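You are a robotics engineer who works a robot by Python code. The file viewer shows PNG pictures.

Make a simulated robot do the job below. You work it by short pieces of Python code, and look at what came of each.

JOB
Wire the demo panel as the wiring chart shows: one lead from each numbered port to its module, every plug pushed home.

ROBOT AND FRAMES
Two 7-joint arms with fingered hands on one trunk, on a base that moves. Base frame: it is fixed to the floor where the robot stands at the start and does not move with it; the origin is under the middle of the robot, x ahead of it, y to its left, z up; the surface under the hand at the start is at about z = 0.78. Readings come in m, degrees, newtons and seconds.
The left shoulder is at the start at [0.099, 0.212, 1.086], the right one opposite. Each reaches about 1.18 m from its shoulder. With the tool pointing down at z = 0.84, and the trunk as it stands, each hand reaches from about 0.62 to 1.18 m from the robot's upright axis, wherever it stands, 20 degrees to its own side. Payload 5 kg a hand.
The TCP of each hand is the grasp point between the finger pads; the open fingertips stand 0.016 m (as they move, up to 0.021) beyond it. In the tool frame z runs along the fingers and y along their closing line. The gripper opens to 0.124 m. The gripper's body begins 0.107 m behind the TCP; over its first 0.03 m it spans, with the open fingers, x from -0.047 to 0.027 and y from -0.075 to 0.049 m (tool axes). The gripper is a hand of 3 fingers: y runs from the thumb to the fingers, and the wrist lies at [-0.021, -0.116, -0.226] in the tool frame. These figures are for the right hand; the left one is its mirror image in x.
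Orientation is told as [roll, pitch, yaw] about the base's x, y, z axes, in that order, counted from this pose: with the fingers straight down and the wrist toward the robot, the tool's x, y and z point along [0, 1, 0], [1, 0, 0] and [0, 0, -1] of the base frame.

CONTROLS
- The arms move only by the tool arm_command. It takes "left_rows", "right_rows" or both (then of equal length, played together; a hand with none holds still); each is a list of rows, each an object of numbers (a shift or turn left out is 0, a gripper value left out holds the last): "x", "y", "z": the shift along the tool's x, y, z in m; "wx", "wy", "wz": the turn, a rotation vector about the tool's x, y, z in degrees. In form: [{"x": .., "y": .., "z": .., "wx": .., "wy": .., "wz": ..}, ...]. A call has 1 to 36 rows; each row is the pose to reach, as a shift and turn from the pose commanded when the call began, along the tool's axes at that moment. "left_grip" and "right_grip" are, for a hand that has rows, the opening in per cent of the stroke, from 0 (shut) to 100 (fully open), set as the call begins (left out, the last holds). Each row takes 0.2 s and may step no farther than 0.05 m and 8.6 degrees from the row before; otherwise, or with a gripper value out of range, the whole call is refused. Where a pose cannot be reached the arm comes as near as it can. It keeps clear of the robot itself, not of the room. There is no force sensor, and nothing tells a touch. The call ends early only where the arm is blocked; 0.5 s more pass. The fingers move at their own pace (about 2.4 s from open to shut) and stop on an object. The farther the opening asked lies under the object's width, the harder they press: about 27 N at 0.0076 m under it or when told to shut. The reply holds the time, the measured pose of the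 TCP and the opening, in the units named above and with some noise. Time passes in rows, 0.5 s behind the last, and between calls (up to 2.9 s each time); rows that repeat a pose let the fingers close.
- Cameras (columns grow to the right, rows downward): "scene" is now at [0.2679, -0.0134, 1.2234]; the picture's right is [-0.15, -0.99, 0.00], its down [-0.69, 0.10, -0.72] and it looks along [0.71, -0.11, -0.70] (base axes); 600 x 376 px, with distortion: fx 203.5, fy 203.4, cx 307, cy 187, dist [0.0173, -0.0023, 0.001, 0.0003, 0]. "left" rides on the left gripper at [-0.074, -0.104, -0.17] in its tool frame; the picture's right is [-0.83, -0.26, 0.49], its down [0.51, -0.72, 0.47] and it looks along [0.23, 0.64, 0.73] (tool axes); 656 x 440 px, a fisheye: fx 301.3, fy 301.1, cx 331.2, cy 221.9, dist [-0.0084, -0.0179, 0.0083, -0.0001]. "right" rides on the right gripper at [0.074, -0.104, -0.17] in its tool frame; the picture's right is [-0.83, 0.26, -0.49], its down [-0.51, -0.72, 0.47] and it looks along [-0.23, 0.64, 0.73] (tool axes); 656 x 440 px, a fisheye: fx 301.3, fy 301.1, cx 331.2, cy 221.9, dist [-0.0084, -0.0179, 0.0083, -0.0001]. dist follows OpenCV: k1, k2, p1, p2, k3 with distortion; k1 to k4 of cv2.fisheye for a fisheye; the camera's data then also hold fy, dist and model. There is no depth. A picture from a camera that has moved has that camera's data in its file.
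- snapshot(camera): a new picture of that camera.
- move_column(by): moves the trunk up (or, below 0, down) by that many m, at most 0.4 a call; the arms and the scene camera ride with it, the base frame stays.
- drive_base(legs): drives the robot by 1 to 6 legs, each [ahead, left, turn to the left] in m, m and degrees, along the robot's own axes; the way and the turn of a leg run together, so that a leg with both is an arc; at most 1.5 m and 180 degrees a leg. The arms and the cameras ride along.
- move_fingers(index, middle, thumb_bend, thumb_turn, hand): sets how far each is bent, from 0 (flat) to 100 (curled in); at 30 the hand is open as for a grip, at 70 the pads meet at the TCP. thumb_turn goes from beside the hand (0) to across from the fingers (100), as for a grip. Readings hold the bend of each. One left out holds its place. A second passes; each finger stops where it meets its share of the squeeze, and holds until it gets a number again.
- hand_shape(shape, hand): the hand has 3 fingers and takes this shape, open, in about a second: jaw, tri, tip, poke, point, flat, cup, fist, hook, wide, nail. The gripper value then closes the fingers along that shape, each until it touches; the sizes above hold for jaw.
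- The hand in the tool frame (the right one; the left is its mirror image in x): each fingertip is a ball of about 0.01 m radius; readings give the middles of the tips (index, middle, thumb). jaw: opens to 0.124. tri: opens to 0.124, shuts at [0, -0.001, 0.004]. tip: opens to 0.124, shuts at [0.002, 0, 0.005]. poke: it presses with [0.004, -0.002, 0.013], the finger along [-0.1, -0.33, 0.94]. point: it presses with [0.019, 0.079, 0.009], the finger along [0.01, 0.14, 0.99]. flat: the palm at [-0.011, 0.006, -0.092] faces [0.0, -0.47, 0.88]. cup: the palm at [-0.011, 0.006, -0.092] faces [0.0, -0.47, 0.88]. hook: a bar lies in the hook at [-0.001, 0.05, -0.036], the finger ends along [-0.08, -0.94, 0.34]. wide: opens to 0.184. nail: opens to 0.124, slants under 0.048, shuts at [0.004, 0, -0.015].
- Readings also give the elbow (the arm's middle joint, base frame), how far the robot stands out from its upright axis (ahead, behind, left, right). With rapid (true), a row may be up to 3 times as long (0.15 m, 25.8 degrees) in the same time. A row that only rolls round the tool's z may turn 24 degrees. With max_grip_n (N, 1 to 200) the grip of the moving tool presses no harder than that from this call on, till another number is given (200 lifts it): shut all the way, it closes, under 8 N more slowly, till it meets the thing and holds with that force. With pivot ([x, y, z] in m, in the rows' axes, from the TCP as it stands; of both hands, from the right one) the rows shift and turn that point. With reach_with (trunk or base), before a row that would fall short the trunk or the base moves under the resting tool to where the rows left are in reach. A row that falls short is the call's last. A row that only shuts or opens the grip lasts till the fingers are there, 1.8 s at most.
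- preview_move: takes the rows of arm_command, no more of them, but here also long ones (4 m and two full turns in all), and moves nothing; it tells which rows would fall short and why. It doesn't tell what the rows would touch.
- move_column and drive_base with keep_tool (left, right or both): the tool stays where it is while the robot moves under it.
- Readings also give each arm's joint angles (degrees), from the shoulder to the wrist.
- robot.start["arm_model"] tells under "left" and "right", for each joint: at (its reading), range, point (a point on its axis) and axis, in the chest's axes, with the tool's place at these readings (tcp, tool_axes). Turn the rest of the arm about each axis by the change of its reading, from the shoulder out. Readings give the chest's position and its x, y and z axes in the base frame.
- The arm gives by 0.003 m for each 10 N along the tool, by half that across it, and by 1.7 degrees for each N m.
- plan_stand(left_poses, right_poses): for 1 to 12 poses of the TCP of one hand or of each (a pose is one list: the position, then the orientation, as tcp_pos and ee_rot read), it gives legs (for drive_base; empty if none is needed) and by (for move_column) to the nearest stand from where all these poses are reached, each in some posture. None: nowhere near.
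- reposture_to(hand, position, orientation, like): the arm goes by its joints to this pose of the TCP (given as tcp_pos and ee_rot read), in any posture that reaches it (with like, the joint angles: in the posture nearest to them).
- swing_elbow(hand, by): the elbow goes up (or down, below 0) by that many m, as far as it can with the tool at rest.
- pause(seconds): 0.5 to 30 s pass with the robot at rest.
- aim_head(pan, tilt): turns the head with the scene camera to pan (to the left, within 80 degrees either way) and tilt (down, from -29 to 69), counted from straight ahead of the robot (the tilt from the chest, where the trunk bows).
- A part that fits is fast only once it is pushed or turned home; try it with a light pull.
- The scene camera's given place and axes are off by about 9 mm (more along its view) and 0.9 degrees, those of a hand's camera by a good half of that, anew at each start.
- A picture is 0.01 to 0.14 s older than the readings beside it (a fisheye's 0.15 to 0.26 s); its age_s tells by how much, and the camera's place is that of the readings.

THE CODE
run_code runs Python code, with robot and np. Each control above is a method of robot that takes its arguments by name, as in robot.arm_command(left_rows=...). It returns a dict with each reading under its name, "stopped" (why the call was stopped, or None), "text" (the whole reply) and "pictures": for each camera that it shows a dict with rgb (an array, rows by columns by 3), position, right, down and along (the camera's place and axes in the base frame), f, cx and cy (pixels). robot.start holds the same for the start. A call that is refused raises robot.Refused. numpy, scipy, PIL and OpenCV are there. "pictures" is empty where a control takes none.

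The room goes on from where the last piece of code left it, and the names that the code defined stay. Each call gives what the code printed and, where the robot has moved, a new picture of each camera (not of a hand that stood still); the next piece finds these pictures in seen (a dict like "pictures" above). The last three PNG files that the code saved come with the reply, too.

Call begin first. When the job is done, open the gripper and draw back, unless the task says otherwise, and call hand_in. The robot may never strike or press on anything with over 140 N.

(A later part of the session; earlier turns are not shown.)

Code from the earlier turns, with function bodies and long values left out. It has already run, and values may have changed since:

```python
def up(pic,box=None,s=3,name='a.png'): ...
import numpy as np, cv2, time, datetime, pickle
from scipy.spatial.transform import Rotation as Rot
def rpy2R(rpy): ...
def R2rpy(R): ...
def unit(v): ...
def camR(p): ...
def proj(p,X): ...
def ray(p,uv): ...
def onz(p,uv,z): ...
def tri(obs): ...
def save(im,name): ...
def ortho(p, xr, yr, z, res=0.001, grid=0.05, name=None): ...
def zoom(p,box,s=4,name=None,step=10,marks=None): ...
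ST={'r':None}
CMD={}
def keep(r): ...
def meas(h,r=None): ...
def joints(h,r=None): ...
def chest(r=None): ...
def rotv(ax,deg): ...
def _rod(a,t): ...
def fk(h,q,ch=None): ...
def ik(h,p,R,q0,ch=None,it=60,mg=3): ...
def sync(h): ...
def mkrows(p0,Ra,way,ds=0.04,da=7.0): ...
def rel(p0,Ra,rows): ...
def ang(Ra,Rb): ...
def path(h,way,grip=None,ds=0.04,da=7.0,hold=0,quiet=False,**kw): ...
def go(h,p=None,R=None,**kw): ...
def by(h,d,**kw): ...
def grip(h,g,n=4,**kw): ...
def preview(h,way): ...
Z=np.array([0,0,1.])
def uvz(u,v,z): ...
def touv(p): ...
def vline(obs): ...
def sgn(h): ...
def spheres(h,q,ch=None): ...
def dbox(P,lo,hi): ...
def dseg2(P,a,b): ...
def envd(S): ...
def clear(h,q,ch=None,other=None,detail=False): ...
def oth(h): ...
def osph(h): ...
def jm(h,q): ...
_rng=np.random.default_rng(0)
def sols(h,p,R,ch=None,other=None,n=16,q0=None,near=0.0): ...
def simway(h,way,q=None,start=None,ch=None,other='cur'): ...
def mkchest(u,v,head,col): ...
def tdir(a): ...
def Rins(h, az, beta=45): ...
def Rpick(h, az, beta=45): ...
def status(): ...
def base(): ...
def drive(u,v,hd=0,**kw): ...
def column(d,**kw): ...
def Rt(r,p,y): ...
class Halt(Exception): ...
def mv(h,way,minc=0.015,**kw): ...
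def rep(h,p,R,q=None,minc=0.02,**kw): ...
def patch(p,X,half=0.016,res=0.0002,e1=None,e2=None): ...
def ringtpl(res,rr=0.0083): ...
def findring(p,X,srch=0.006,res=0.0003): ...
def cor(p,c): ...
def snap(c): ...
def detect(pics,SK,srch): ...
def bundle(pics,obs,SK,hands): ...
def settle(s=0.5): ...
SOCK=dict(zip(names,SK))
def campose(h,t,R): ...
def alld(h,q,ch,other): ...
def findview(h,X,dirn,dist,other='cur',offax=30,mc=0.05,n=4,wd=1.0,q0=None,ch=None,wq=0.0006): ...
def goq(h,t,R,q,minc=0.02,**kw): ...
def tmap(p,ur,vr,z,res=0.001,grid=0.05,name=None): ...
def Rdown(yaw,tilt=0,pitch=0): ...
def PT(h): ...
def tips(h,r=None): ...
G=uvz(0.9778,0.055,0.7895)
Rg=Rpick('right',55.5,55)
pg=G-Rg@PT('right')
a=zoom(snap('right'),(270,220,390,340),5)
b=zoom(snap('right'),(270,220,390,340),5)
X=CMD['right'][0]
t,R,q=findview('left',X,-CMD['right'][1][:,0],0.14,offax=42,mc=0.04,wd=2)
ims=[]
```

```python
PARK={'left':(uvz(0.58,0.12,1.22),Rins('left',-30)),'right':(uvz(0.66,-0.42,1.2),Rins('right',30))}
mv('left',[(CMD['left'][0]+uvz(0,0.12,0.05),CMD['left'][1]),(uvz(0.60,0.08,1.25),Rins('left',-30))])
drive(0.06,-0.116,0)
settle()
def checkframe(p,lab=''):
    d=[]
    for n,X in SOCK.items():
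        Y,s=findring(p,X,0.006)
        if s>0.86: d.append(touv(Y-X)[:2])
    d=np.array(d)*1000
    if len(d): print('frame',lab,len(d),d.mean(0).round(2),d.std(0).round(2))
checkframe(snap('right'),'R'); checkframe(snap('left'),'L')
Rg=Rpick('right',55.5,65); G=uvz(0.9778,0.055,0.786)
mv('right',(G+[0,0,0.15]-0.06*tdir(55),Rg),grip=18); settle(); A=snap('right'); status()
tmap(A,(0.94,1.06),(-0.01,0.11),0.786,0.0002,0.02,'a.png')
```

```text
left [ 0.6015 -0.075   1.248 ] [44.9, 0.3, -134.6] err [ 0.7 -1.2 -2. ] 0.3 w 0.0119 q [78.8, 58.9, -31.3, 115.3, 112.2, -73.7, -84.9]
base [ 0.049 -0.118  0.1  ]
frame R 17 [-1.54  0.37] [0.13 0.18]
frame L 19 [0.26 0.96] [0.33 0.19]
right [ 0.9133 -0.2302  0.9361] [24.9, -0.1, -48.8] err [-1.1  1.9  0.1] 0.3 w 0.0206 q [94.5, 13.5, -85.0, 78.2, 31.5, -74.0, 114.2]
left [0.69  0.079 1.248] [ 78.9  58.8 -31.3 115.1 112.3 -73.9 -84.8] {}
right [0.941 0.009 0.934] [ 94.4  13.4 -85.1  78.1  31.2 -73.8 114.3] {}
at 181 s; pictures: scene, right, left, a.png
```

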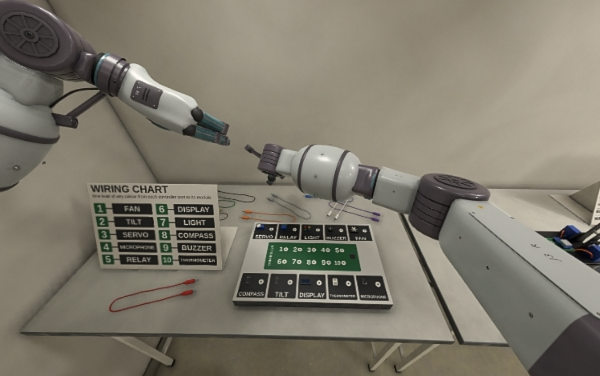

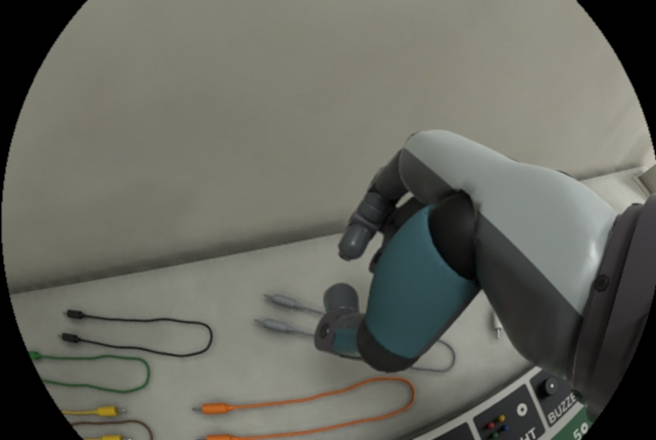

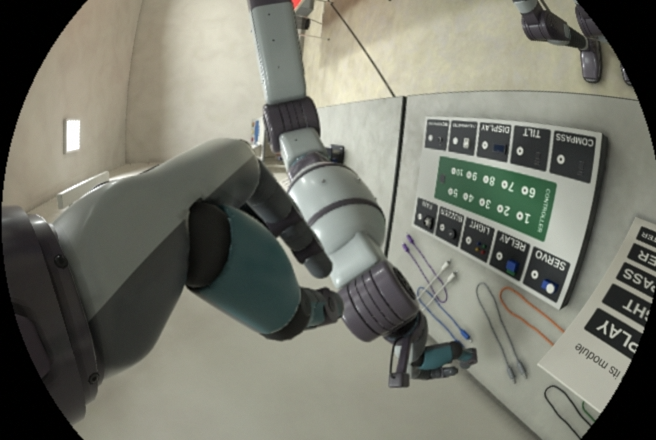

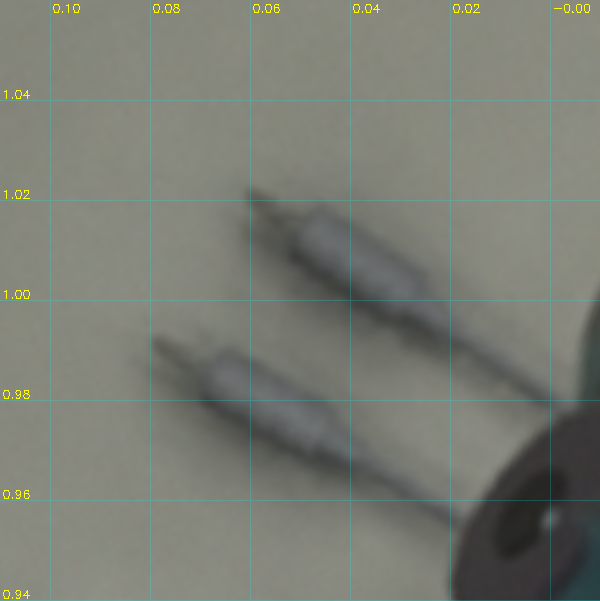

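```python
def shape(h,s,g=None):
    if ST['r'][h+'_shape']!=s: keep(robot.hand_shape(shape=s,hand=h))
    if g is not None: grip(h,g,n=0,quiet=True); grip(h,g,n=1,quiet=True)
def goz(h,p,R=None,n=2,tol=0.0006,**kw):
    # go to p, then trim the command so that the measured place is p
    go(h,p,R,hold=1,quiet=True,**kw)
    for i in range(n):
        e=np.array(p)-meas(h)[0]
        if np.linalg.norm(e)<tol or np.linalg.norm(e)>0.006: break
        go(h,CMD[h][0]+e*0.8,hold=1,quiet=True)
    return (meas(h)[0]-p)*1000
shape('right','tip',18)
G=uvz(0.978,0.0565,0.786)
pg=G-Rg@PT('right'); pg[2]=0.798
mv('right',(pg+[0,0,0.02],Rg),hold=1)
go('right',pg,ds=0.008,hold=1)
grip('right',8,n=3,max_grip_n=4)
sh=0.035*tdir(145)
by('right',sh,ds=0.006,hold=1)
grip('right',20,n=3,max_grip_n=200)
by('right',[0,0,0.03],ds=0.01)
mv('right',(G+sh+[0,0,0.09]-0.06*tdir(55),Rg)); settle(); A=snap('right')
tmap(A,(0.92,1.04),(0.0,0.12),0.786,0.0002,0.02,'a.png')
```

```text
right [ 0.9575 -0.1944  0.8178] [25.0, -0.1, -48.7] err [-1.4 -0.2 -0.2] 0.4 w 0.0212 q [88.6, 2.8, -88.0, 57.4, 26.7, -61.9, 114.3]
right [ 0.9582 -0.1937  0.7987] [25.0, -0.1, -48.7] err [-0.7  0.5  0.7] 0.4 w 0.0212 q [87.3, 1.8, -88.0, 55.0, 25.6, -60.3, 114.4]
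right [ 0.9583 -0.1936  0.7988] [25.0, -0.1, -48.7] err [-0.6  0.6  0.8] 0.4 w 0.0116 q [87.3, 1.8, -88.0, 55.0, 25.5, -60.3, 114.5]
right [ 0.9356 -0.1654  0.798 ] [25.1, -0.2, -48.7] err [-0.6  2.1  0. ] 0.5 w 0.0115 q [86.9, 1.9, -89.0, 59.6, 24.2, -63.9, 117.7]
right [ 0.9356 -0.1656  0.7978] [25.1, -0.1, -48.6] err [-0.6  1.9 -0.2] 0.5 w 0.0264 q [86.9, 1.9, -89.0, 59.6, 24.2, -63.9, 117.7]
right [ 0.9353 -0.1665  0.8262] [25.1, -0.2, -48.7] err [-0.9  1.  -1.8] 0.5 w 0.0265 q [88.7, 3.0, -88.7, 62.6, 25.8, -66.1, 117.4]
right [ 0.8912 -0.2037  0.8767] [25.1, -0.2, -48.9] err [-1.1  0.4  0.7] 0.3 w 0.0265 q [90.5, 11.8, -87.6, 78.1, 26.8, -73.2, 118.7]
at 195 s; pictures: scene, right, a.png
```

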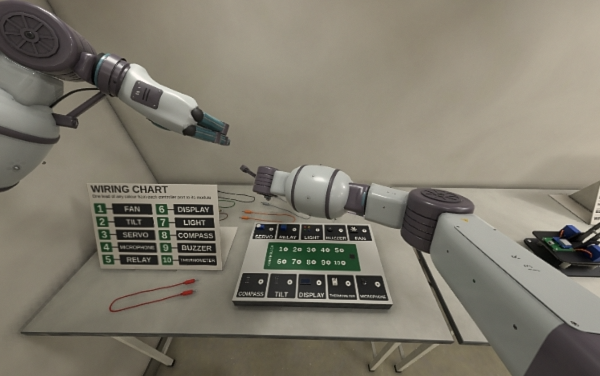

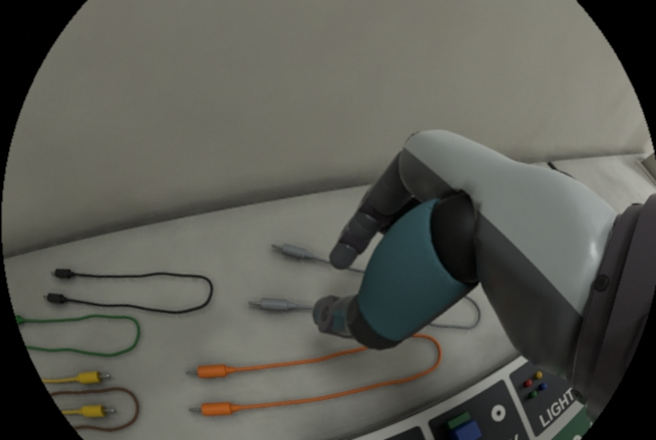

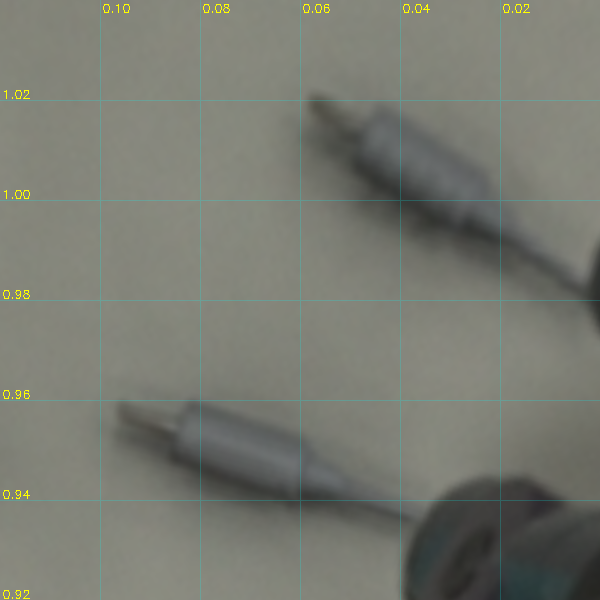

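```python
def PN(h): return np.array([0.0045*sgn(h),-0.0005,-0.0155])
shape('right','nail',18)
G=uvz(0.9497,0.071,0.792); Rg=Rpick('right',71,65)
pg=G-Rg@PN('right')
mv('right',(pg+[0,0,0.02],Rg),hold=1,minc=0.0)
for dz in (0.004,0.001,-0.002):
    go('right',pg+[0,0,dz],ds=0.008,hold=1); print(touv(tips('right'))[[0,2]].round(4).tolist())
a=zoom(snap('right'),(270,220,390,340),4)
grip('right',0,n=5,max_grip_n=5); print(ST['r']['right_fingertips'])
b=zoom(snap('right'),(270,220,390,340),4)
by('right',[0,0,0.04],ds=0.006,hold=1); print(ST['r']['right_fingertips'])
c=zoom(snap('right'),(270,220,390,340),4)
save(np.hstack([a,b,c]),'a.png')
```

```text
right [ 0.9378 -0.17    0.7972] [24.8, 0.0, -33.5] err [-0.9 -1.1  1.1] 0.2 w 0.0226 q [87.8, 5.7, -89.8, 60.8, 29.9, -51.7, 103.2]
right [ 0.9375 -0.1691  0.7796] [24.9, -0.1, -33.5] err [-1.2 -0.2 -0.5] 0.2 w 0.0226 q [87.4, 5.0, -91.0, 59.3, 29.4, -50.2, 104.2]
[[0.9708, 0.0645, 0.7956], [0.9277, 0.0758, 0.7958]]
right [ 0.9368 -0.1683  0.7774] [24.8, -0.1, -33.5] err [-1.9  0.6  0.3] 0.2 w 0.0226 q [87.2, 4.9, -90.9, 58.9, 29.2, -49.9, 104.2]
[[0.9699, 0.0651, 0.7934], [0.9269, 0.0764, 0.7936]]
right [ 0.937  -0.1686  0.7751] [24.9, -0.2, -33.6] err [-1.7  0.3  1. ] 0.2 w 0.0234 q [87.0, 4.8, -90.9, 58.7, 29.2, -49.8, 104.1]
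[[0.9681, 0.065, 0.7906], [0.9271, 0.0747, 0.7915]]
right [ 0.9369 -0.1686  0.7752] [24.9, -0.2, -33.6] err [-1.8  0.3  1.1] 0.2 w 0.0061 q [87.0, 4.8, -90.9, 58.7, 29.1, -49.8, 104.1]
[[0.0059, 0.0111, -0.0142], [-0.0135, -0.0034, -0.0692], [0.0044, -0.016, -0.0171]]
right [ 0.9384 -0.1661  0.8136] [24.9, -0.2, -33.6] err [-0.3  2.8 -0.5] 0.2 w 0.0056 q [89.2, 6.0, -90.1, 62.2, 30.9, -52.8, 103.5]
[[0.0059, 0.0111, -0.0142], [-0.0127, -0.0038, -0.0646], [0.0033, -0.0164, -0.0168]]
at 207 s; pictures: scene, right, a.png
```

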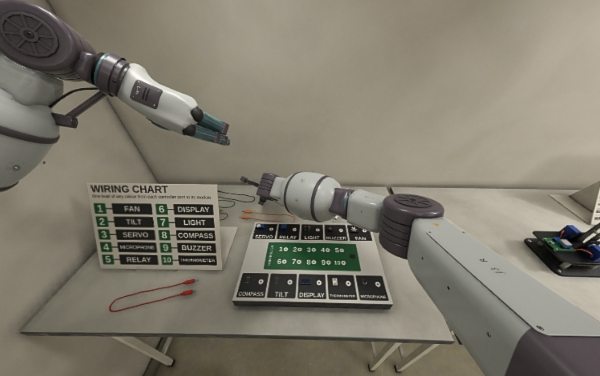

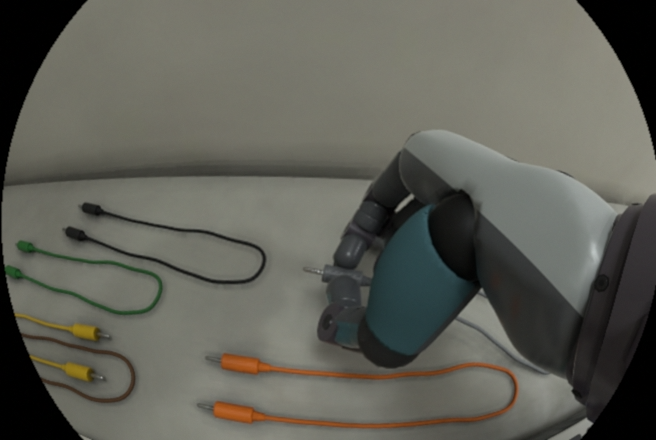

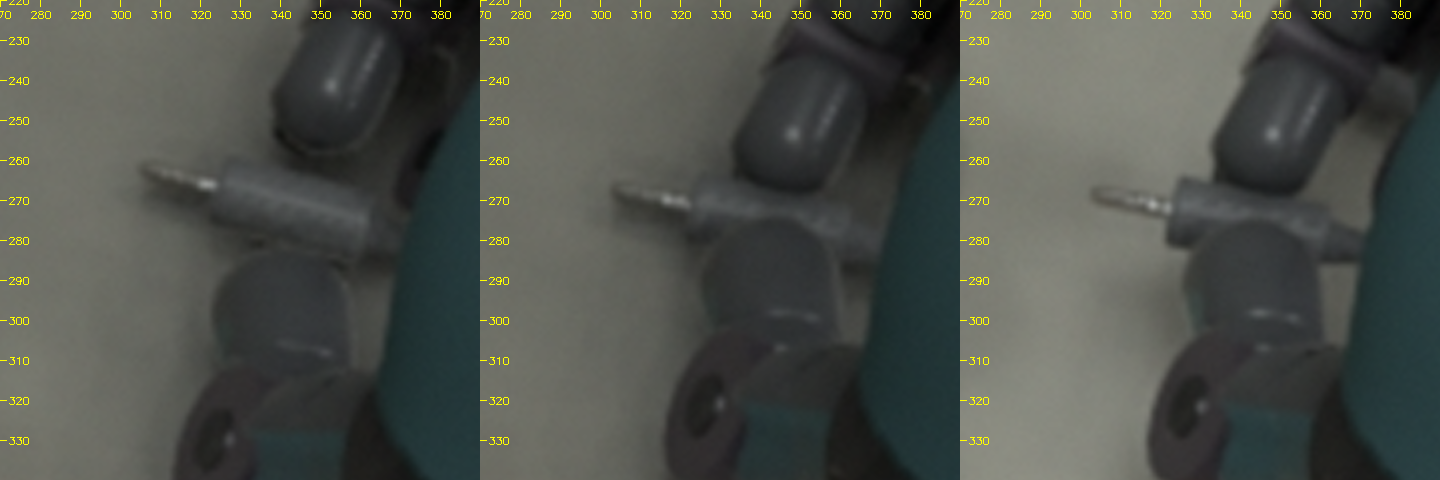

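```python
H0=uvz(0.72,-0.12,0.98)
RL=Rins('left',-40,40)
shape('left','tip',35)
mv('left',[(uvz(0.58,0.05,1.15),RL)])
Rh=Rpick('right',50,15)
way=[(uvz(0.94,0.04,1.0),Rpick('right',65,55)),(uvz(0.92,-0.02,1.25),Rpick('right',55,30)),(uvz(0.88,-0.05,1.40),Rh),(uvz(0.74,-0.12,1.44),Rh)]
print(simway('right',way))
mv('right',way[:3],ds=0.025); settle(1.0); a=snap('scene')
mv('right',way[3:],ds=0.012); settle(2.0); status()
b=snap('left'); settle(0.5); c=snap('left')
save(np.hstack([b['rgb'][:,328:],c['rgb'][:,328:]]),'a.png')
```

```text
left [ 0.5755 -0.0968  1.1476] [40.5, -0.1, -144.7] err [ 1.6  1.  -2.4] 0.5 w 0.04 q [65.3, 65.5, -30.4, 127.8, 116.3, -70.0, -91.4]
{'clear': 0.075, 'what': 'chart:cam', 'ikerr': np.float64(0.0), 'jm': 14, 'q': array([105.,  39., -56., 130.,  31., -87., 143.])}
right [ 0.8398 -0.2694  1.3983] [74.8, 0.1, -54.2] err [ 0.8  0.8 -1.7] 0.5 w 0.0051 q [103.0, 29.1, -61.8, 109.7, 22.6, -74.9, 140.3]
right [ 0.6864 -0.3016  1.4388] [74.9, 0.0, -54.3] err [ 0.5  1.1 -1.2] 0.3 w 0.0049 q [105.1, 39.5, -55.7, 130.0, 31.6, -87.1, 143.3]
left [0.582 0.051 1.147] [ 65.3  65.4 -30.5 127.7 116.3 -70.1 -91.4] {'lwall': (0.118, 'elbow')}
right [ 0.74  -0.119  1.439] [105.1  39.5 -55.7 129.9  31.6 -87.1 143.3] {'self': (0.101, 'wrist')}
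at 227 s; pictures: scene, right, left, a.png
```

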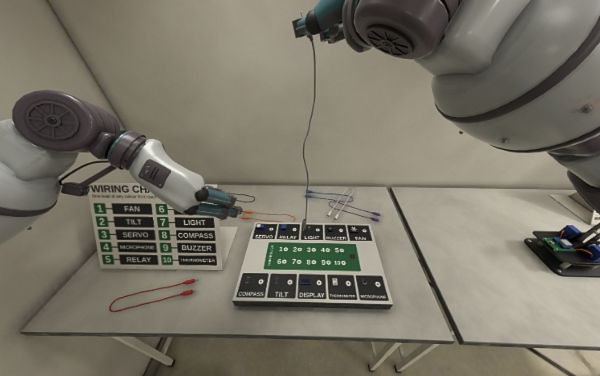

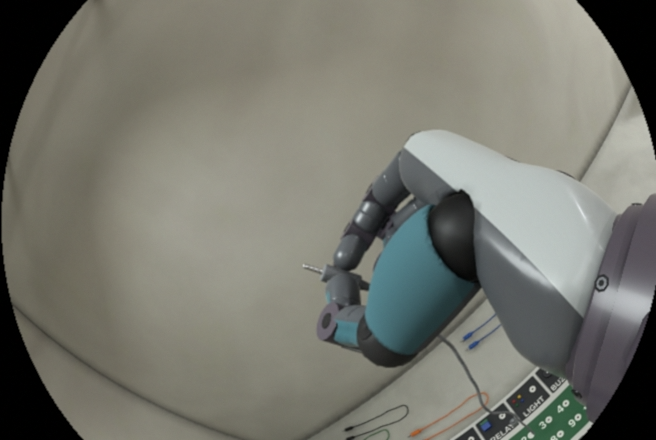

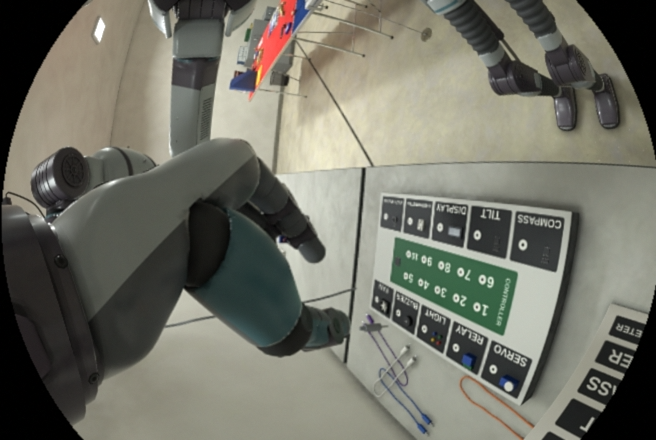

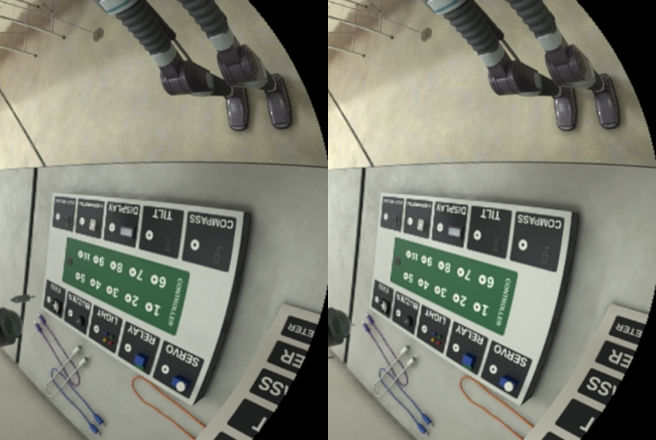

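```python
rows=[]
for w in (8,20):
    settle(w); ims=[]
    for i in range(6):
        p=snap('scene'); ims.append(zoom(p,(280,170,335,250),4,step=0))
    print(settle()['time_s']); rows.append(np.hstack(ims))
save(np.vstack(rows),'a.png')
```

```text
243.8
264.8
at 265 s; pictures: scene, a.png
```

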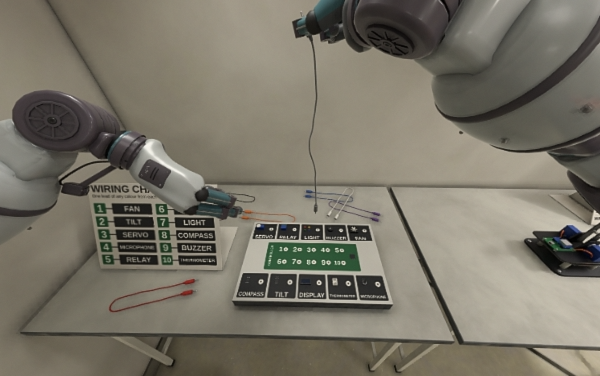

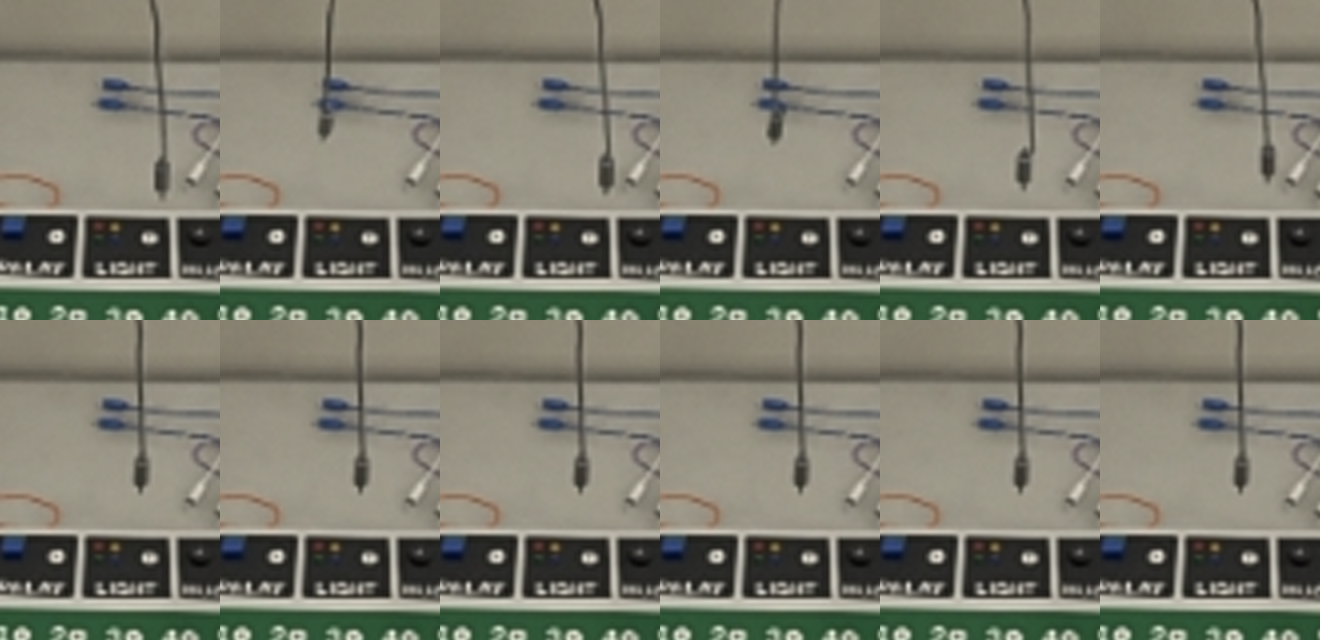

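```python
ps=snap('scene'); p1=snap('left'); pr=snap('right')
save(np.hstack([zoom(p1,(310,270,410,370),5),zoom(ps,(290,180,340,230),10)]),'a.png')
```

```text
at 265 s; pictures: a.png
```

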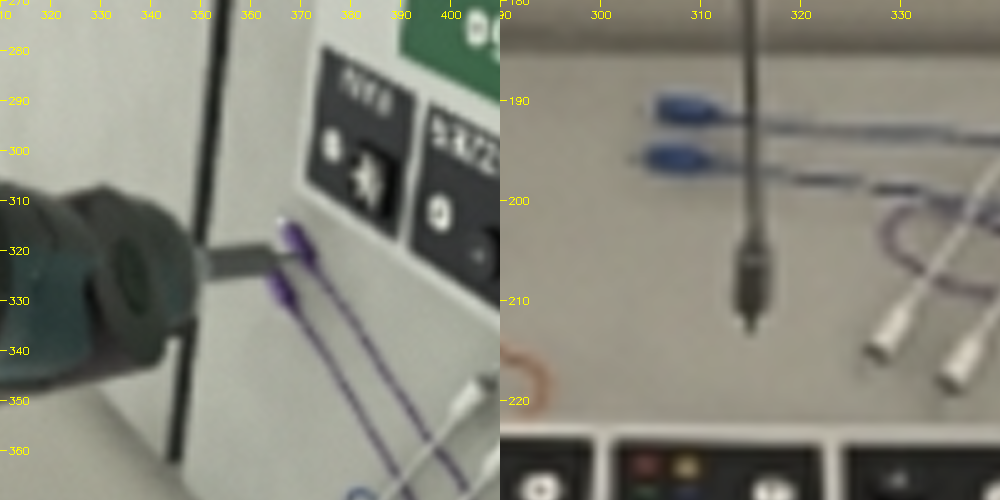

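```python
lib8=r'''
from scipy.ndimage import map_coordinates
from scipy.optimize import minimize
PG=dict(hb=0.013,rb=0.006,tip=0.026,rp=0.002)
def edges(p,c,a,g=None):
    g=g or PG
    v=unit(c-p['position']); n=unit(np.cross(a,v)); m=np.cross(n,a)  # m: away from the camera, across the axis
    if m@v<0: m=-m
    E=[]
    for s0,s1,r,w in ((-g['hb']+.001,-.0045,g['rb'],.7),(-.004,.004,g['rb'],.7),(.0045,g['hb']-.001,g['rb'],1),(g['hb']+.004,g['tip']-.002,g['rp'],.7)):
        for sg in (-1,1):
            s=np.linspace(s0,s1,5)[:,None]; E.append((c+s*a+sg*r*n,np.tile(sg*n,(5,1)),w))
    ax=a@v
    for end in (1,-1):
        mm=m*np.sign(end*ax+1e-9)
        for sg in (-1,1):
            t=np.linspace(0.55,0.9,5)[:,None]*sg
            E.append((c+end*g['hb']*a+g['rb']*(t*n+np.sqrt(1-t*t)*mm),np.tile(end*a,(5,1)),.6))
    t=np.linspace(-.5,.5,5)[:,None]
    E.append((c+(g['tip']-g['rp'])*a+g['rp']*(t*n+np.sqrt(1-t*t)*unit(a-ax*v)),np.tile(a,(5,1)),.6))
    return np.array([e[0] for e in E]),np.array([e[1] for e in E]),np.array([e[2] for e in E])
def escore(p,c,a,dl,g=None,wsel=None):
    key='_f%.1f'%dl
    if key not in p: p[key]=cv2.GaussianBlur(np.sqrt(p['rgb'].astype(np.float32)),(0,0),0.5*dl)
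    P,N,w=edges(p,c,a,g)
    uv=proj(p,np.stack([P,P+N*0.0005])); nn=uv[1]-uv[0]; nn/=np.linalg.norm(nn,axis=-1,keepdims=True)+1e-9
    q=np.stack([uv[0]+nn*dl,uv[0]-nn*dl]).reshape(-1,2)
    val=np.stack([map_coordinates(p[key][...,k],[q[:,1],q[:,0]],order=1,mode='nearest') for k in range(3)],-1).reshape(2,-1,5,3)
    d=np.linalg.norm((val[0]-val[1]).mean(1),axis=-1)
    if wsel is not None: w=w*wsel
    return float((np.tanh(d/4)*w).sum())
def fitplug(pics,c0,a0,sp=0.003,sa=8,n=150,wsel=None,fixz=False):
    a0=unit(a0); e1=unit(np.cross(a0,[0,0,1.] if abs(a0[2])<0.7 else [1.,0,0])); e2=np.cross(a0,e1)
    sc=np.r_[[sp]*3,[np.radians(sa)]*2]
    if fixz: sc[2]=1e-6; sc[4]=1e-6
    def un(x): y=x*sc; return c0+y[:3],unit(a0+y[3]*e1+y[4]*e2)
    def f(x,dl): c,a=un(x); return -sum(escore(p,c,a,dl,None,wsel) for p in pics)+0.03*(x@x)
    X=np.vstack([np.zeros(5),_rng.normal(size=(n,5))*np.array([1,1,1,.5,.5])]); v=[f(x,2.0) for x in X]; best=None
    for i in np.argsort(v)[:3]:
        x=X[i]
        for dl,st in ((2.0,.4),(1.0,.2)):
            o=minimize(f,x,args=(dl,),method='Nelder-Mead',options=dict(initial_simplex=np.vstack([x,x+st*np.eye(5)]),xatol=0.01,fatol=0.003,maxfev=250)); x=o.x
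        if best is None or o.fun<best.fun: best=o
    c,a=un(best.x); return c,a,-best.fun/len(pics)
def plugview(p,c,a,half=0.034,res=0.00017,extra=None,draw=True):
    v=unit(c-p['position']); dn=-Z if abs(a[2])>0.6 else a
    e2=unit(dn-(dn@v)*v); e1=np.cross(e2,v); cc=c+0.008*a
    im=patch(p,cc,half,res,e1,e2); o=im.copy(); n0=round(half/res)
    def px(P):
        d=P-p['position']; Q=p['position']+d*(((cc-p['position'])@v)/(d@v))[...,None]-cc
        return np.stack([Q@e1/res+n0,Q@e2/res+n0],-1)
    if draw:
        for e in edges(p,c,a)[0]: cv2.polylines(o,[np.round(px(e)*16).astype(np.int32)],False,(255,0,255),1,cv2.LINE_AA,4)
    if extra is not None:
        for e in extra: cv2.polylines(o,[np.round(px(np.asarray(e))*16).astype(np.int32)],False,(0,255,255),1,cv2.LINE_AA,4)
    return cv2.addWeighted(im,0.35,o,0.65,0)
def showplug(pics,c,a,name='a.png',**kw): save(np.hstack([plugview(p,c,a,**kw) for p in pics]),name)
'''
open('lib8.py','w').write(lib8); exec(lib8)
X,e=tri([(p1,(357.5,322)),(ps,(315,208))]); print(touv(X),e, touv(tips('right')[[0,2]].mean(0)))
views=[]
for az in (5,-45):
    mv('left',(X+0.04*Z-0.05*tdir(az),Rins('left',az,40)),hold=1); settle(); views.append(snap('left'))
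c,a,s=fitplug(views,X,-Z,sp=0.005); print(touv(c),touv(a),s)
showplug(views,c,a)
```

```text
[ 0.71497421 -0.1434221   0.98883017] [array([ 1.4, -1.4]), array([ 0.1, -1. ])] [ 0.72937556 -0.12728356  1.44729818]
left [ 0.6056 -0.3114  1.0275] [40.2, -0.1, -99.4] err [-0.8 -0.7 -1.3] 0.3 w 0.04 q [66.6, 34.0, -53.0, 130.7, 37.4, -72.6, -23.1]
left [ 0.6311 -0.2757  1.0276] [40.2, 0.0, -149.8] err [ 0.7  0.2 -1.2] 0.3 w 0.04 q [73.0, 42.7, -51.3, 112.2, 99.9, -66.8, -94.2]
[ 0.72248461 -0.14605052  0.98505012] [ 0.1438464  -0.08859267 -0.98562648] 3.9477720728041077
at 271 s; pictures: scene, left, a.png
```

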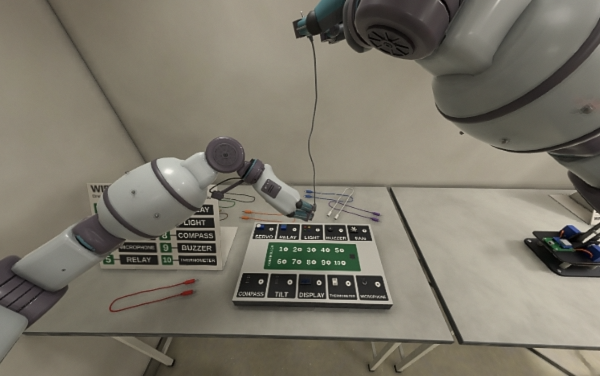

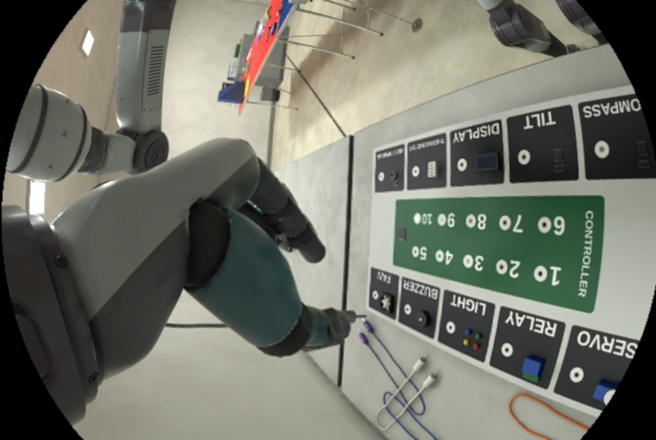

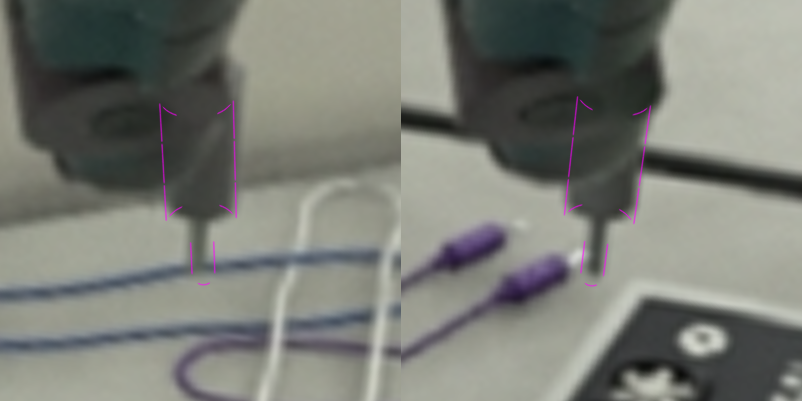

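```python
PG.update(tip=0.025,rp=0.0017)
X=c.copy(); views=[]
for az in (-50,5):
    mv('left',(X+0.068*Z-0.05*tdir(az),Rins('left',az,40)),hold=1); settle(); views.append(snap('left'))
t0=time.time(); c,a,s=fitplug(views,X,-Z,sp=0.003); print(touv(c),touv(a),s,time.time()-t0)
showplug(views,c,a)
for p in views: checkframe(p)
```

```text
left [ 0.643  -0.2768  1.0513] [40.2, -0.2, -154.6] err [ 2.1  1.5 -1.8] 0.3 w 0.04 q [75.7, 40.9, -50.4, 108.7, 104.4, -71.9, -98.5]
left [ 0.6137 -0.3154  1.0514] [40.1, -0.3, -99.6] err [ 0.7 -0.3 -1.7] 0.3 w 0.04 q [73.0, 35.3, -55.9, 130.0, 41.1, -71.7, -20.2]
[ 0.72275773 -0.14429895  0.98613329] [-0.03968945  0.06177224 -0.99730083] 5.415733848073637 1.6254706382751465
frame  19 [ 0.6  -0.55] [0.16 0.07]
frame  19 [0.74 1.2 ] [0.31 0.26]
at 275 s; pictures: scene, left, a.png
```

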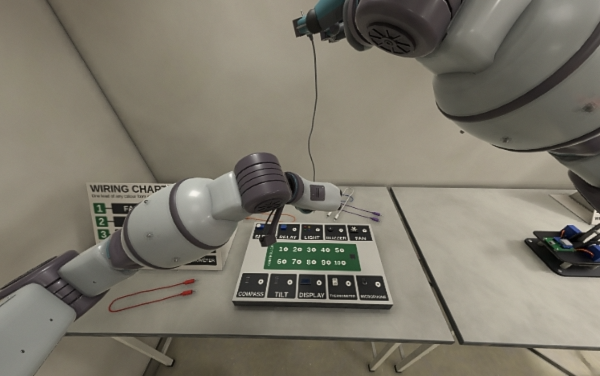

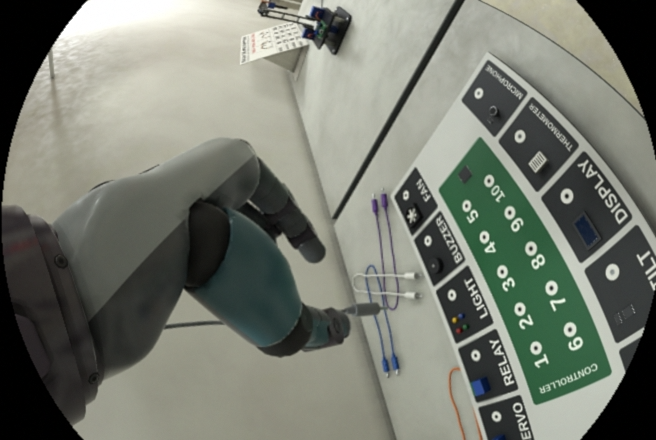

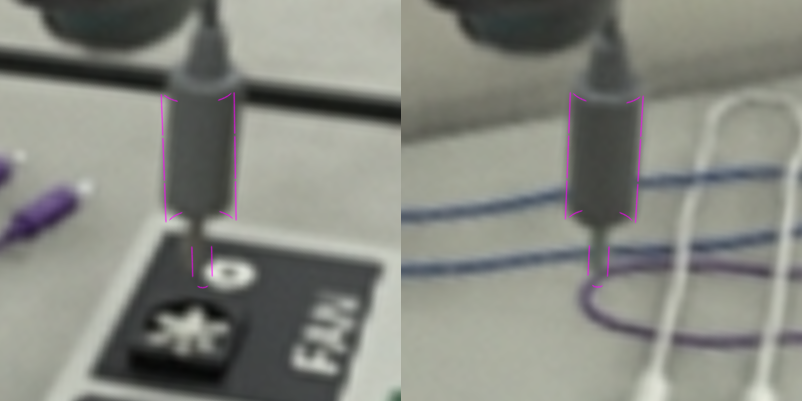

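```python
lib8=lib8.replace("mm=m*np.sign(end*ax+1e-9)","mm=-m*np.sign(end*ax+1e-9)").replace("tip=0.026,rp=0.002","tip=0.025,rp=0.0017")
open('lib8.py','w').write(lib8); exec(lib8)
c,a,s=fitplug(views,c,-Z,sp=0.002); print(touv(c),touv(a),s)
showplug(views,c,a)
for k,vals in dict(hb=np.arange(.011,.0151,.0005),rb=np.arange(.005,.0071,.00025),tip=np.arange(.022,.0281,.001),rp=np.arange(.0012,.0025,.0002)).items():
    print(k,[(round(v*1000,2),round(sum(escore(p,c,a,0.8,dict(PG,**{k:v})) for p in views),2)) for v in map(float,vals)])
```

```text
[ 0.72237715 -0.14404232  0.98518146] [ 5.16087379e-02 -2.51369567e-04 -9.98667350e-01] 5.303755551222097
hb [(11.0, 9.82), (11.5, 9.72), (12.0, 9.76), (12.5, 9.77), (13.0, 9.64), (13.5, 9.32), (14.0, 8.82), (14.5, 8.53), (15.0, 8.57)]
rb [(5.0, 9.13), (5.25, 9.61), (5.5, 9.86), (5.75, 9.88), (6.0, 9.64), (6.25, 9.14), (6.5, 8.43), (6.75, 7.51), (7.0, 6.46)]
tip [(22.0, 9.11), (23.0, 9.43), (24.0, 9.6), (25.0, 9.64), (26.0, 9.62), (27.0, 9.77), (28.0, 9.46)]
rp [(1.2, 9.48), (1.4, 9.57), (1.6, 9.63), (1.8, 9.65), (2.0, 9.65), (2.2, 9.64), (2.4, 9.61)]
at 275 s; pictures: a.png
```

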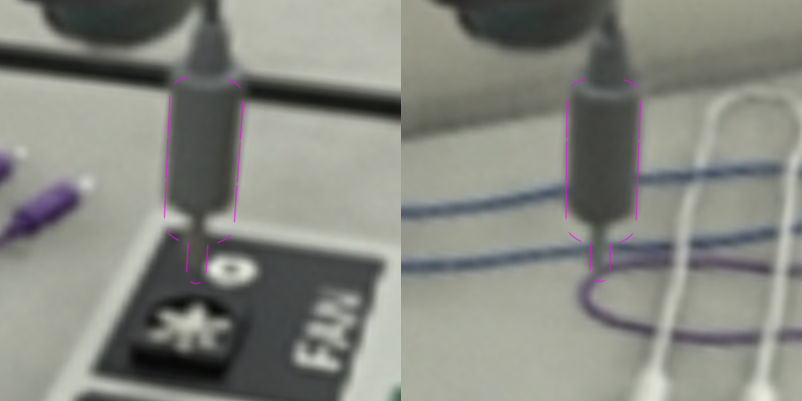

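```python
lib8=lib8.replace("PG=dict(hb=0.013,rb=0.006,tip=0.025,rp=0.0017)","PG=dict(hb=0.012,rb=0.0057,tip=0.026,rp=0.0018)")
open('lib8.py','w').write(lib8); exec(lib8)
c,a,s=fitplug(views,c+0.003*Z,a,sp=0.002); print(touv(c),touv(a),s)
im1=np.hstack([plugview(p,c,a) for p in views])
def align(a,b):
    ax=np.cross(a,b); s=np.linalg.norm(ax)
    return np.eye(3) if s<1e-9 else Rot.from_rotvec(ax/s*np.arctan2(s,a@b)).as_matrix()
BETA=40
Rg=align(-Z,a)@Rins('left',-15,BETA)
pin=c-0.004*a      # pinch 4 mm behind the body's middle
pg=pin-Rg@PT('left')
mv('left',[(pg-0.04*tdir(-15)+0.01*Z,Rg)],grip=25)
print(goz('left',pg,ds=0.01)); settle(); p=snap('left'); print(ST['r']['left_fingertips'],ST['r']['left_width'])
save(np.hstack([im1,plugview(p,c,a)]),'a.png')
```

```text
[ 0.72219266 -0.14412779  0.98901437] [ 0.03777777  0.03100351 -0.9988051 ] 5.63848396638124
left [ 0.6259 -0.3019  1.0059] [41.8, 2.3, -119.7] err [ 0.2 -0.2 -0.9] 0.2 w 0.0296 q [72.6, 42.6, -58.8, 124.5, 60.0, -55.9, -48.5]
[-0.02717333 -0.37889786 -0.33605131]
[[-0.0008, 0.0248, 0.0046], [0.0135, -0.0034, -0.0567], [-0.0004, -0.0264, 0.0033]] 0.0314
at 278 s; pictures: scene, left, a.png
```

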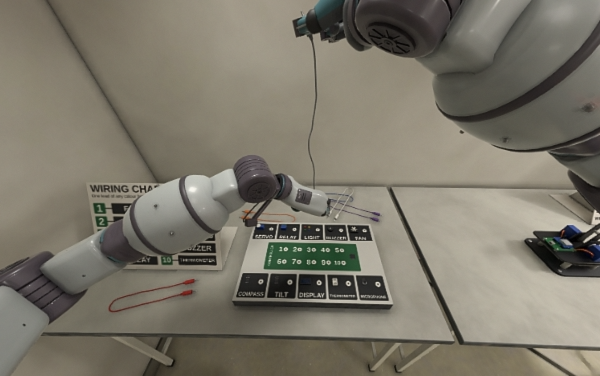

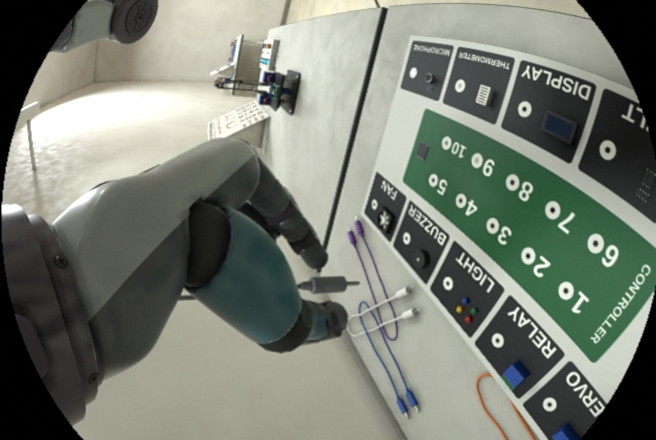

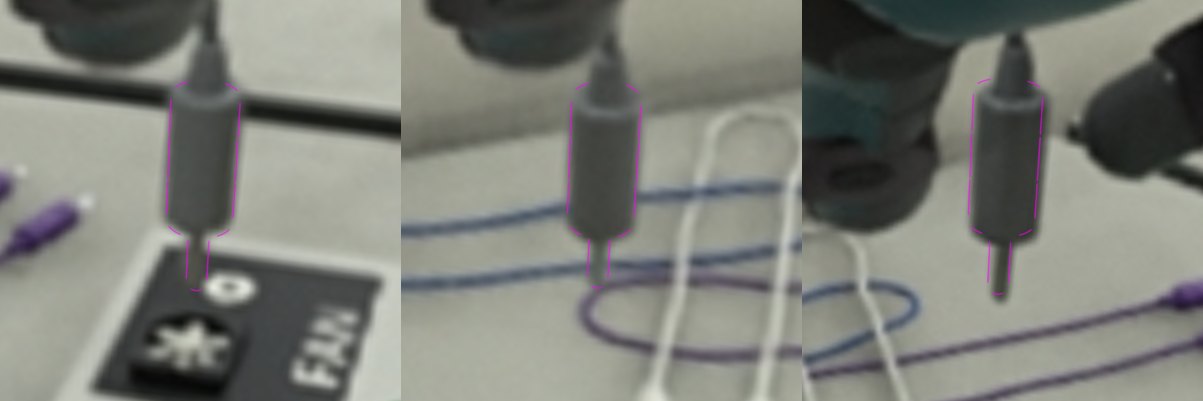

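```python
ims=[]
for F in (6,15,200):
    grip('left',0,n=4,max_grip_n=F,quiet=True); settle(); p=snap('left'); print(F,ST['r']['left_fingertips'],ST['r']['left_width'])
    ims.append(plugview(p,c,a))
save(np.hstack(ims),'a.png')
```

```text
6 [[-0.0026, 0.0134, 0.0053], [0.0126, -0.0038, -0.0698], [0.0002, -0.0152, 0.0021]] 0.0069
15 [[-0.0028, 0.0123, 0.0049], [0.0134, -0.0028, -0.0708], [0.0005, -0.014, 0.0028]] 0.0065
200 [[-0.0028, 0.0123, 0.0049], [0.0134, -0.0027, -0.0702], [-0.0004, -0.0134, 0.0036]] 0.0058
at 284 s; pictures: scene, left, a.png
```

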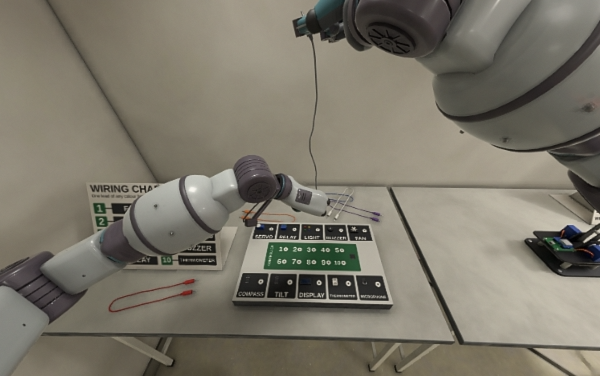

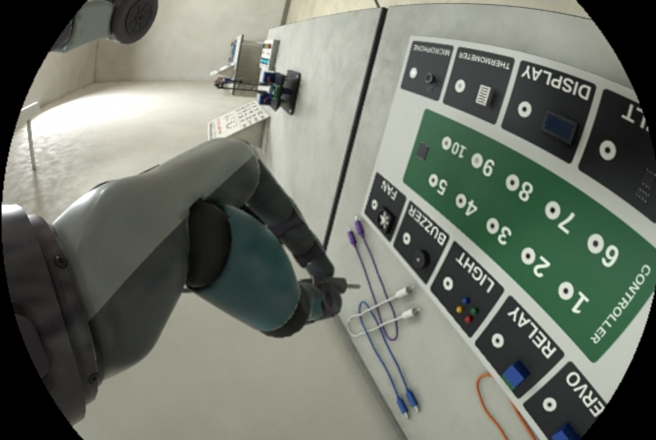

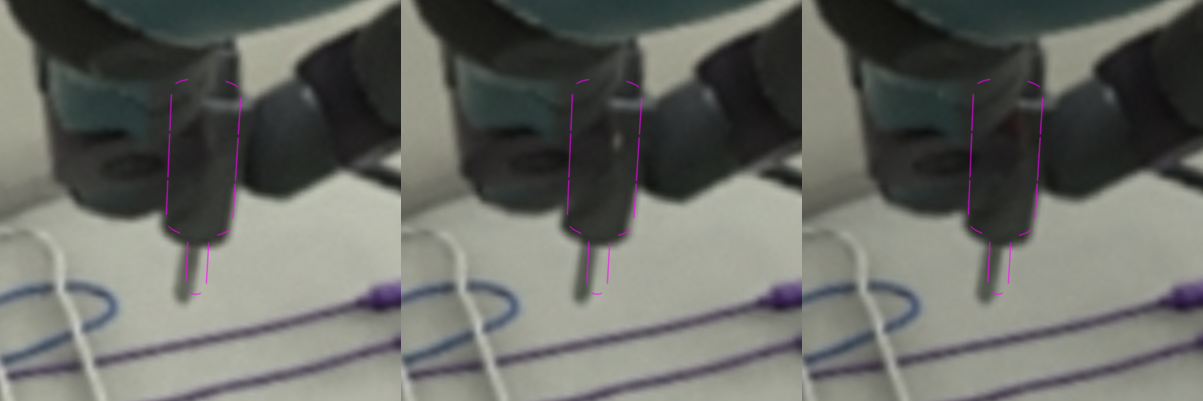

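```python
lib9=r'''
def lerp(A,B,f):
    return A[0]+(B[0]-A[0])*f, A[1]@Rot.from_rotvec(Rot.from_matrix(A[1].T@B[1]).as_rotvec()*f).as_matrix()
def rows2(way,ds=0.03,da=7):
    cur={h:CMD[h] for h in ('left','right')}; out=[]
    for w in way:
        nx={h:(np.array(w[h][0],float),w[h][1]) if h in w else cur[h] for h in cur}
        n=int(max([1]+[np.ceil(np.linalg.norm(nx[h][0]-cur[h][0])/ds) for h in cur]+[np.ceil(ang(nx[h][1],cur[h][1])/da) for h in cur]))
        out+=[{h:lerp(cur[h],nx[h],i/n) for h in cur} for i in range(1,n+1)]; cur=nx
    return out
def sim2(way):
    q={h:joints(h) for h in ('left','right')}; worst=(9,''); em=0; m={'left':999,'right':999}; dm=0
    for i,r in enumerate(rows2(way)):
        for h in q:
            q[h],e=ik(h,*r[h],q[h],it=15,mg=1); em=max(em,e); m[h]=min(m[h],round(jm(h,q[h])))
        for h in q:
            c=clear(h,q[h],None,spheres(oth(h),q[oth(h)])); worst=min(worst,(c[0],h+' '+c[1]+' row %d'%i))
        dm=max(dm,np.linalg.norm(r['left'][0]-r['right'][0]))
    return dict(clear=round(worst[0],3),what=worst[1],ikerr=round(float(em),4),jm=m,dmax=round(float(dm),3),ql=q['left'].round().tolist(),qr=q['right'].round().tolist())
def mv2(way,minc=0.02,dmax=None,ds=0.03,da=7):
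    s=sim2(way)
    if s['clear']<minc or s['ikerr']>0.004 or (dmax and s['dmax']>dmax): raise Halt(str(s))
    rows=rows2(way,ds,da); rows.append(rows[-1])
    while rows:
        n=1
        while n<min(36,len(rows)) and all(ang(CMD[h][1],rows[n][h][1])<150 for h in CMD): n+=1
        part,rows=rows[:n],rows[n:]
        r=keep(robot.arm_command(**{h+'_rows':rel(*CMD[h],[x[h] for x in part]) for h in ('left','right')}))
        for h in ('left','right'): CMD[h]=part[-1][h]
        for h in ('left','right'):
            p,R=meas(h)
            if r['stopped'] or np.linalg.norm(p-CMD[h][0])>0.012 or ang(R,CMD[h][1])>4:
                sync('left'); sync('right'); raise Halt('short '+h+' '+r['text'][:300])
    print('mv2',touv(meas('left')[0]).round(3),joints('left').round(),touv(meas('right')[0]).round(3),joints('right').round())
'''
open('lib9.py','w').write(lib9); exec(lib9)
way=[dict(left=(uvz(0.72,-0.10,1.06),Rins('left',-45,40))),
     dict(left=(uvz(0.72,-0.02,1.08),Rins('left',-60,35)),right=(uvz(0.74,-0.28,1.33),Rdown(0,30,30))),
     dict(left=(uvz(0.72,0.0,1.15),Rins('left',-60,35)),right=(uvz(0.72,-0.36,1.20),Rins('right',0,10))),
     dict(left=(uvz(0.72,0.0,1.22),Rins('left',-60,35)),right=(uvz(0.72,-0.36,1.15),Rins('right',55,45))),
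     dict(left=(uvz(0.72,-0.10,1.42),Rins('left',-60,35)),right=(uvz(0.70,-0.18,1.04),Rins('right',40,55)))]
print(R2rpy(Rdown(0,30,30)),R2rpy(CMD['right'][1]))
for i in range(1,6): print(sim2(way[:i]))
```

```text
[33.69006753 25.65890627  1.50211375] [ 7.50000000e+01  1.27222187e-14 -5.46000000e+01]
{'clear': 0.097, 'what': 'right self:wrist row 0', 'ikerr': 0.0, 'jm': {'left': 27, 'right': 14}, 'dmax': 0.431, 'ql': [81.0, 43.0, -55.0, 107.0, 105.0, -67.0, -96.0], 'qr': [105.0, 39.0, -55.0, 130.0, 32.0, -88.0, 143.0]}
{'clear': 0.097, 'what': 'right self:wrist row 0', 'ikerr': 0.0002, 'jm': {'left': 27, 'right': 14}, 'dmax': 0.431, 'ql': [85.0, 44.0, -54.0, 98.0, 117.0, -86.0, -111.0], 'qr': [109.0, 47.0, -56.0, 91.0, 105.0, -96.0, 51.0]}
{'clear': 0.097, 'what': 'right self:wrist row 0', 'ikerr': 0.0002, 'jm': {'left': 25, 'right': 14}, 'dmax': 0.431, 'ql': [89.0, 45.0, -52.0, 97.0, 121.0, -90.0, -108.0], 'qr': [91.0, 56.0, -46.0, 104.0, 105.0, -86.0, -47.0]}
{'clear': 0.097, 'what': 'right self:wrist row 0', 'ikerr': 0.0002, 'jm': {'left': 22, 'right': 14}, 'dmax': 0.431, 'ql': [95.0, 44.0, -50.0, 96.0, 124.0, -93.0, -104.0], 'qr': [75.0, 55.0, -34.0, 97.0, 124.0, -92.0, -119.0]}
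{'clear': 0.097, 'what': 'right self:wrist row 0', 'ikerr': 0.0002, 'jm': {'left': 18, 'right': 14}, 'dmax': 0.431, 'ql': [113.0, 29.0, -50.0, 84.0, 127.0, -97.0, -90.0], 'qr': [61.0, 49.0, -40.0, 116.0, 101.0, -57.0, -106.0]}
at 284 s; pictures: none, as the robot has not moved
```

```python
mv2(way[:3]); a1=snap('scene')
mv2(way[3:4]); a2=snap('scene')
mv2(way[4:]); settle(1)
print(ST['r']['left_width'],ST['r']['right_width'])
save(np.hstack([a1['rgb'],a2['rgb']]),'a.png')
```

```text
mv2 [0.721 0.    1.148] [  88.   45.  -50.   97.  120.  -91. -108.] [ 0.722 -0.358  1.201] [ 91.  55. -46. 103. 105. -87. -46.]
mv2 [0.721 0.    1.219] [  94.   44.  -50.   95.  124.  -94. -104.] [ 0.72  -0.36   1.151] [  74.   54.  -33.   97.  123.  -93. -118.]
mv2 [ 0.721 -0.099  1.419] [113.  29. -49.  84. 127. -98. -90.] [ 0.7   -0.179  1.041] [  60.   48.  -38.  116.  101.  -58. -106.]
0.0058 0.002
at 297 s; pictures: scene, right, left, a.png
```

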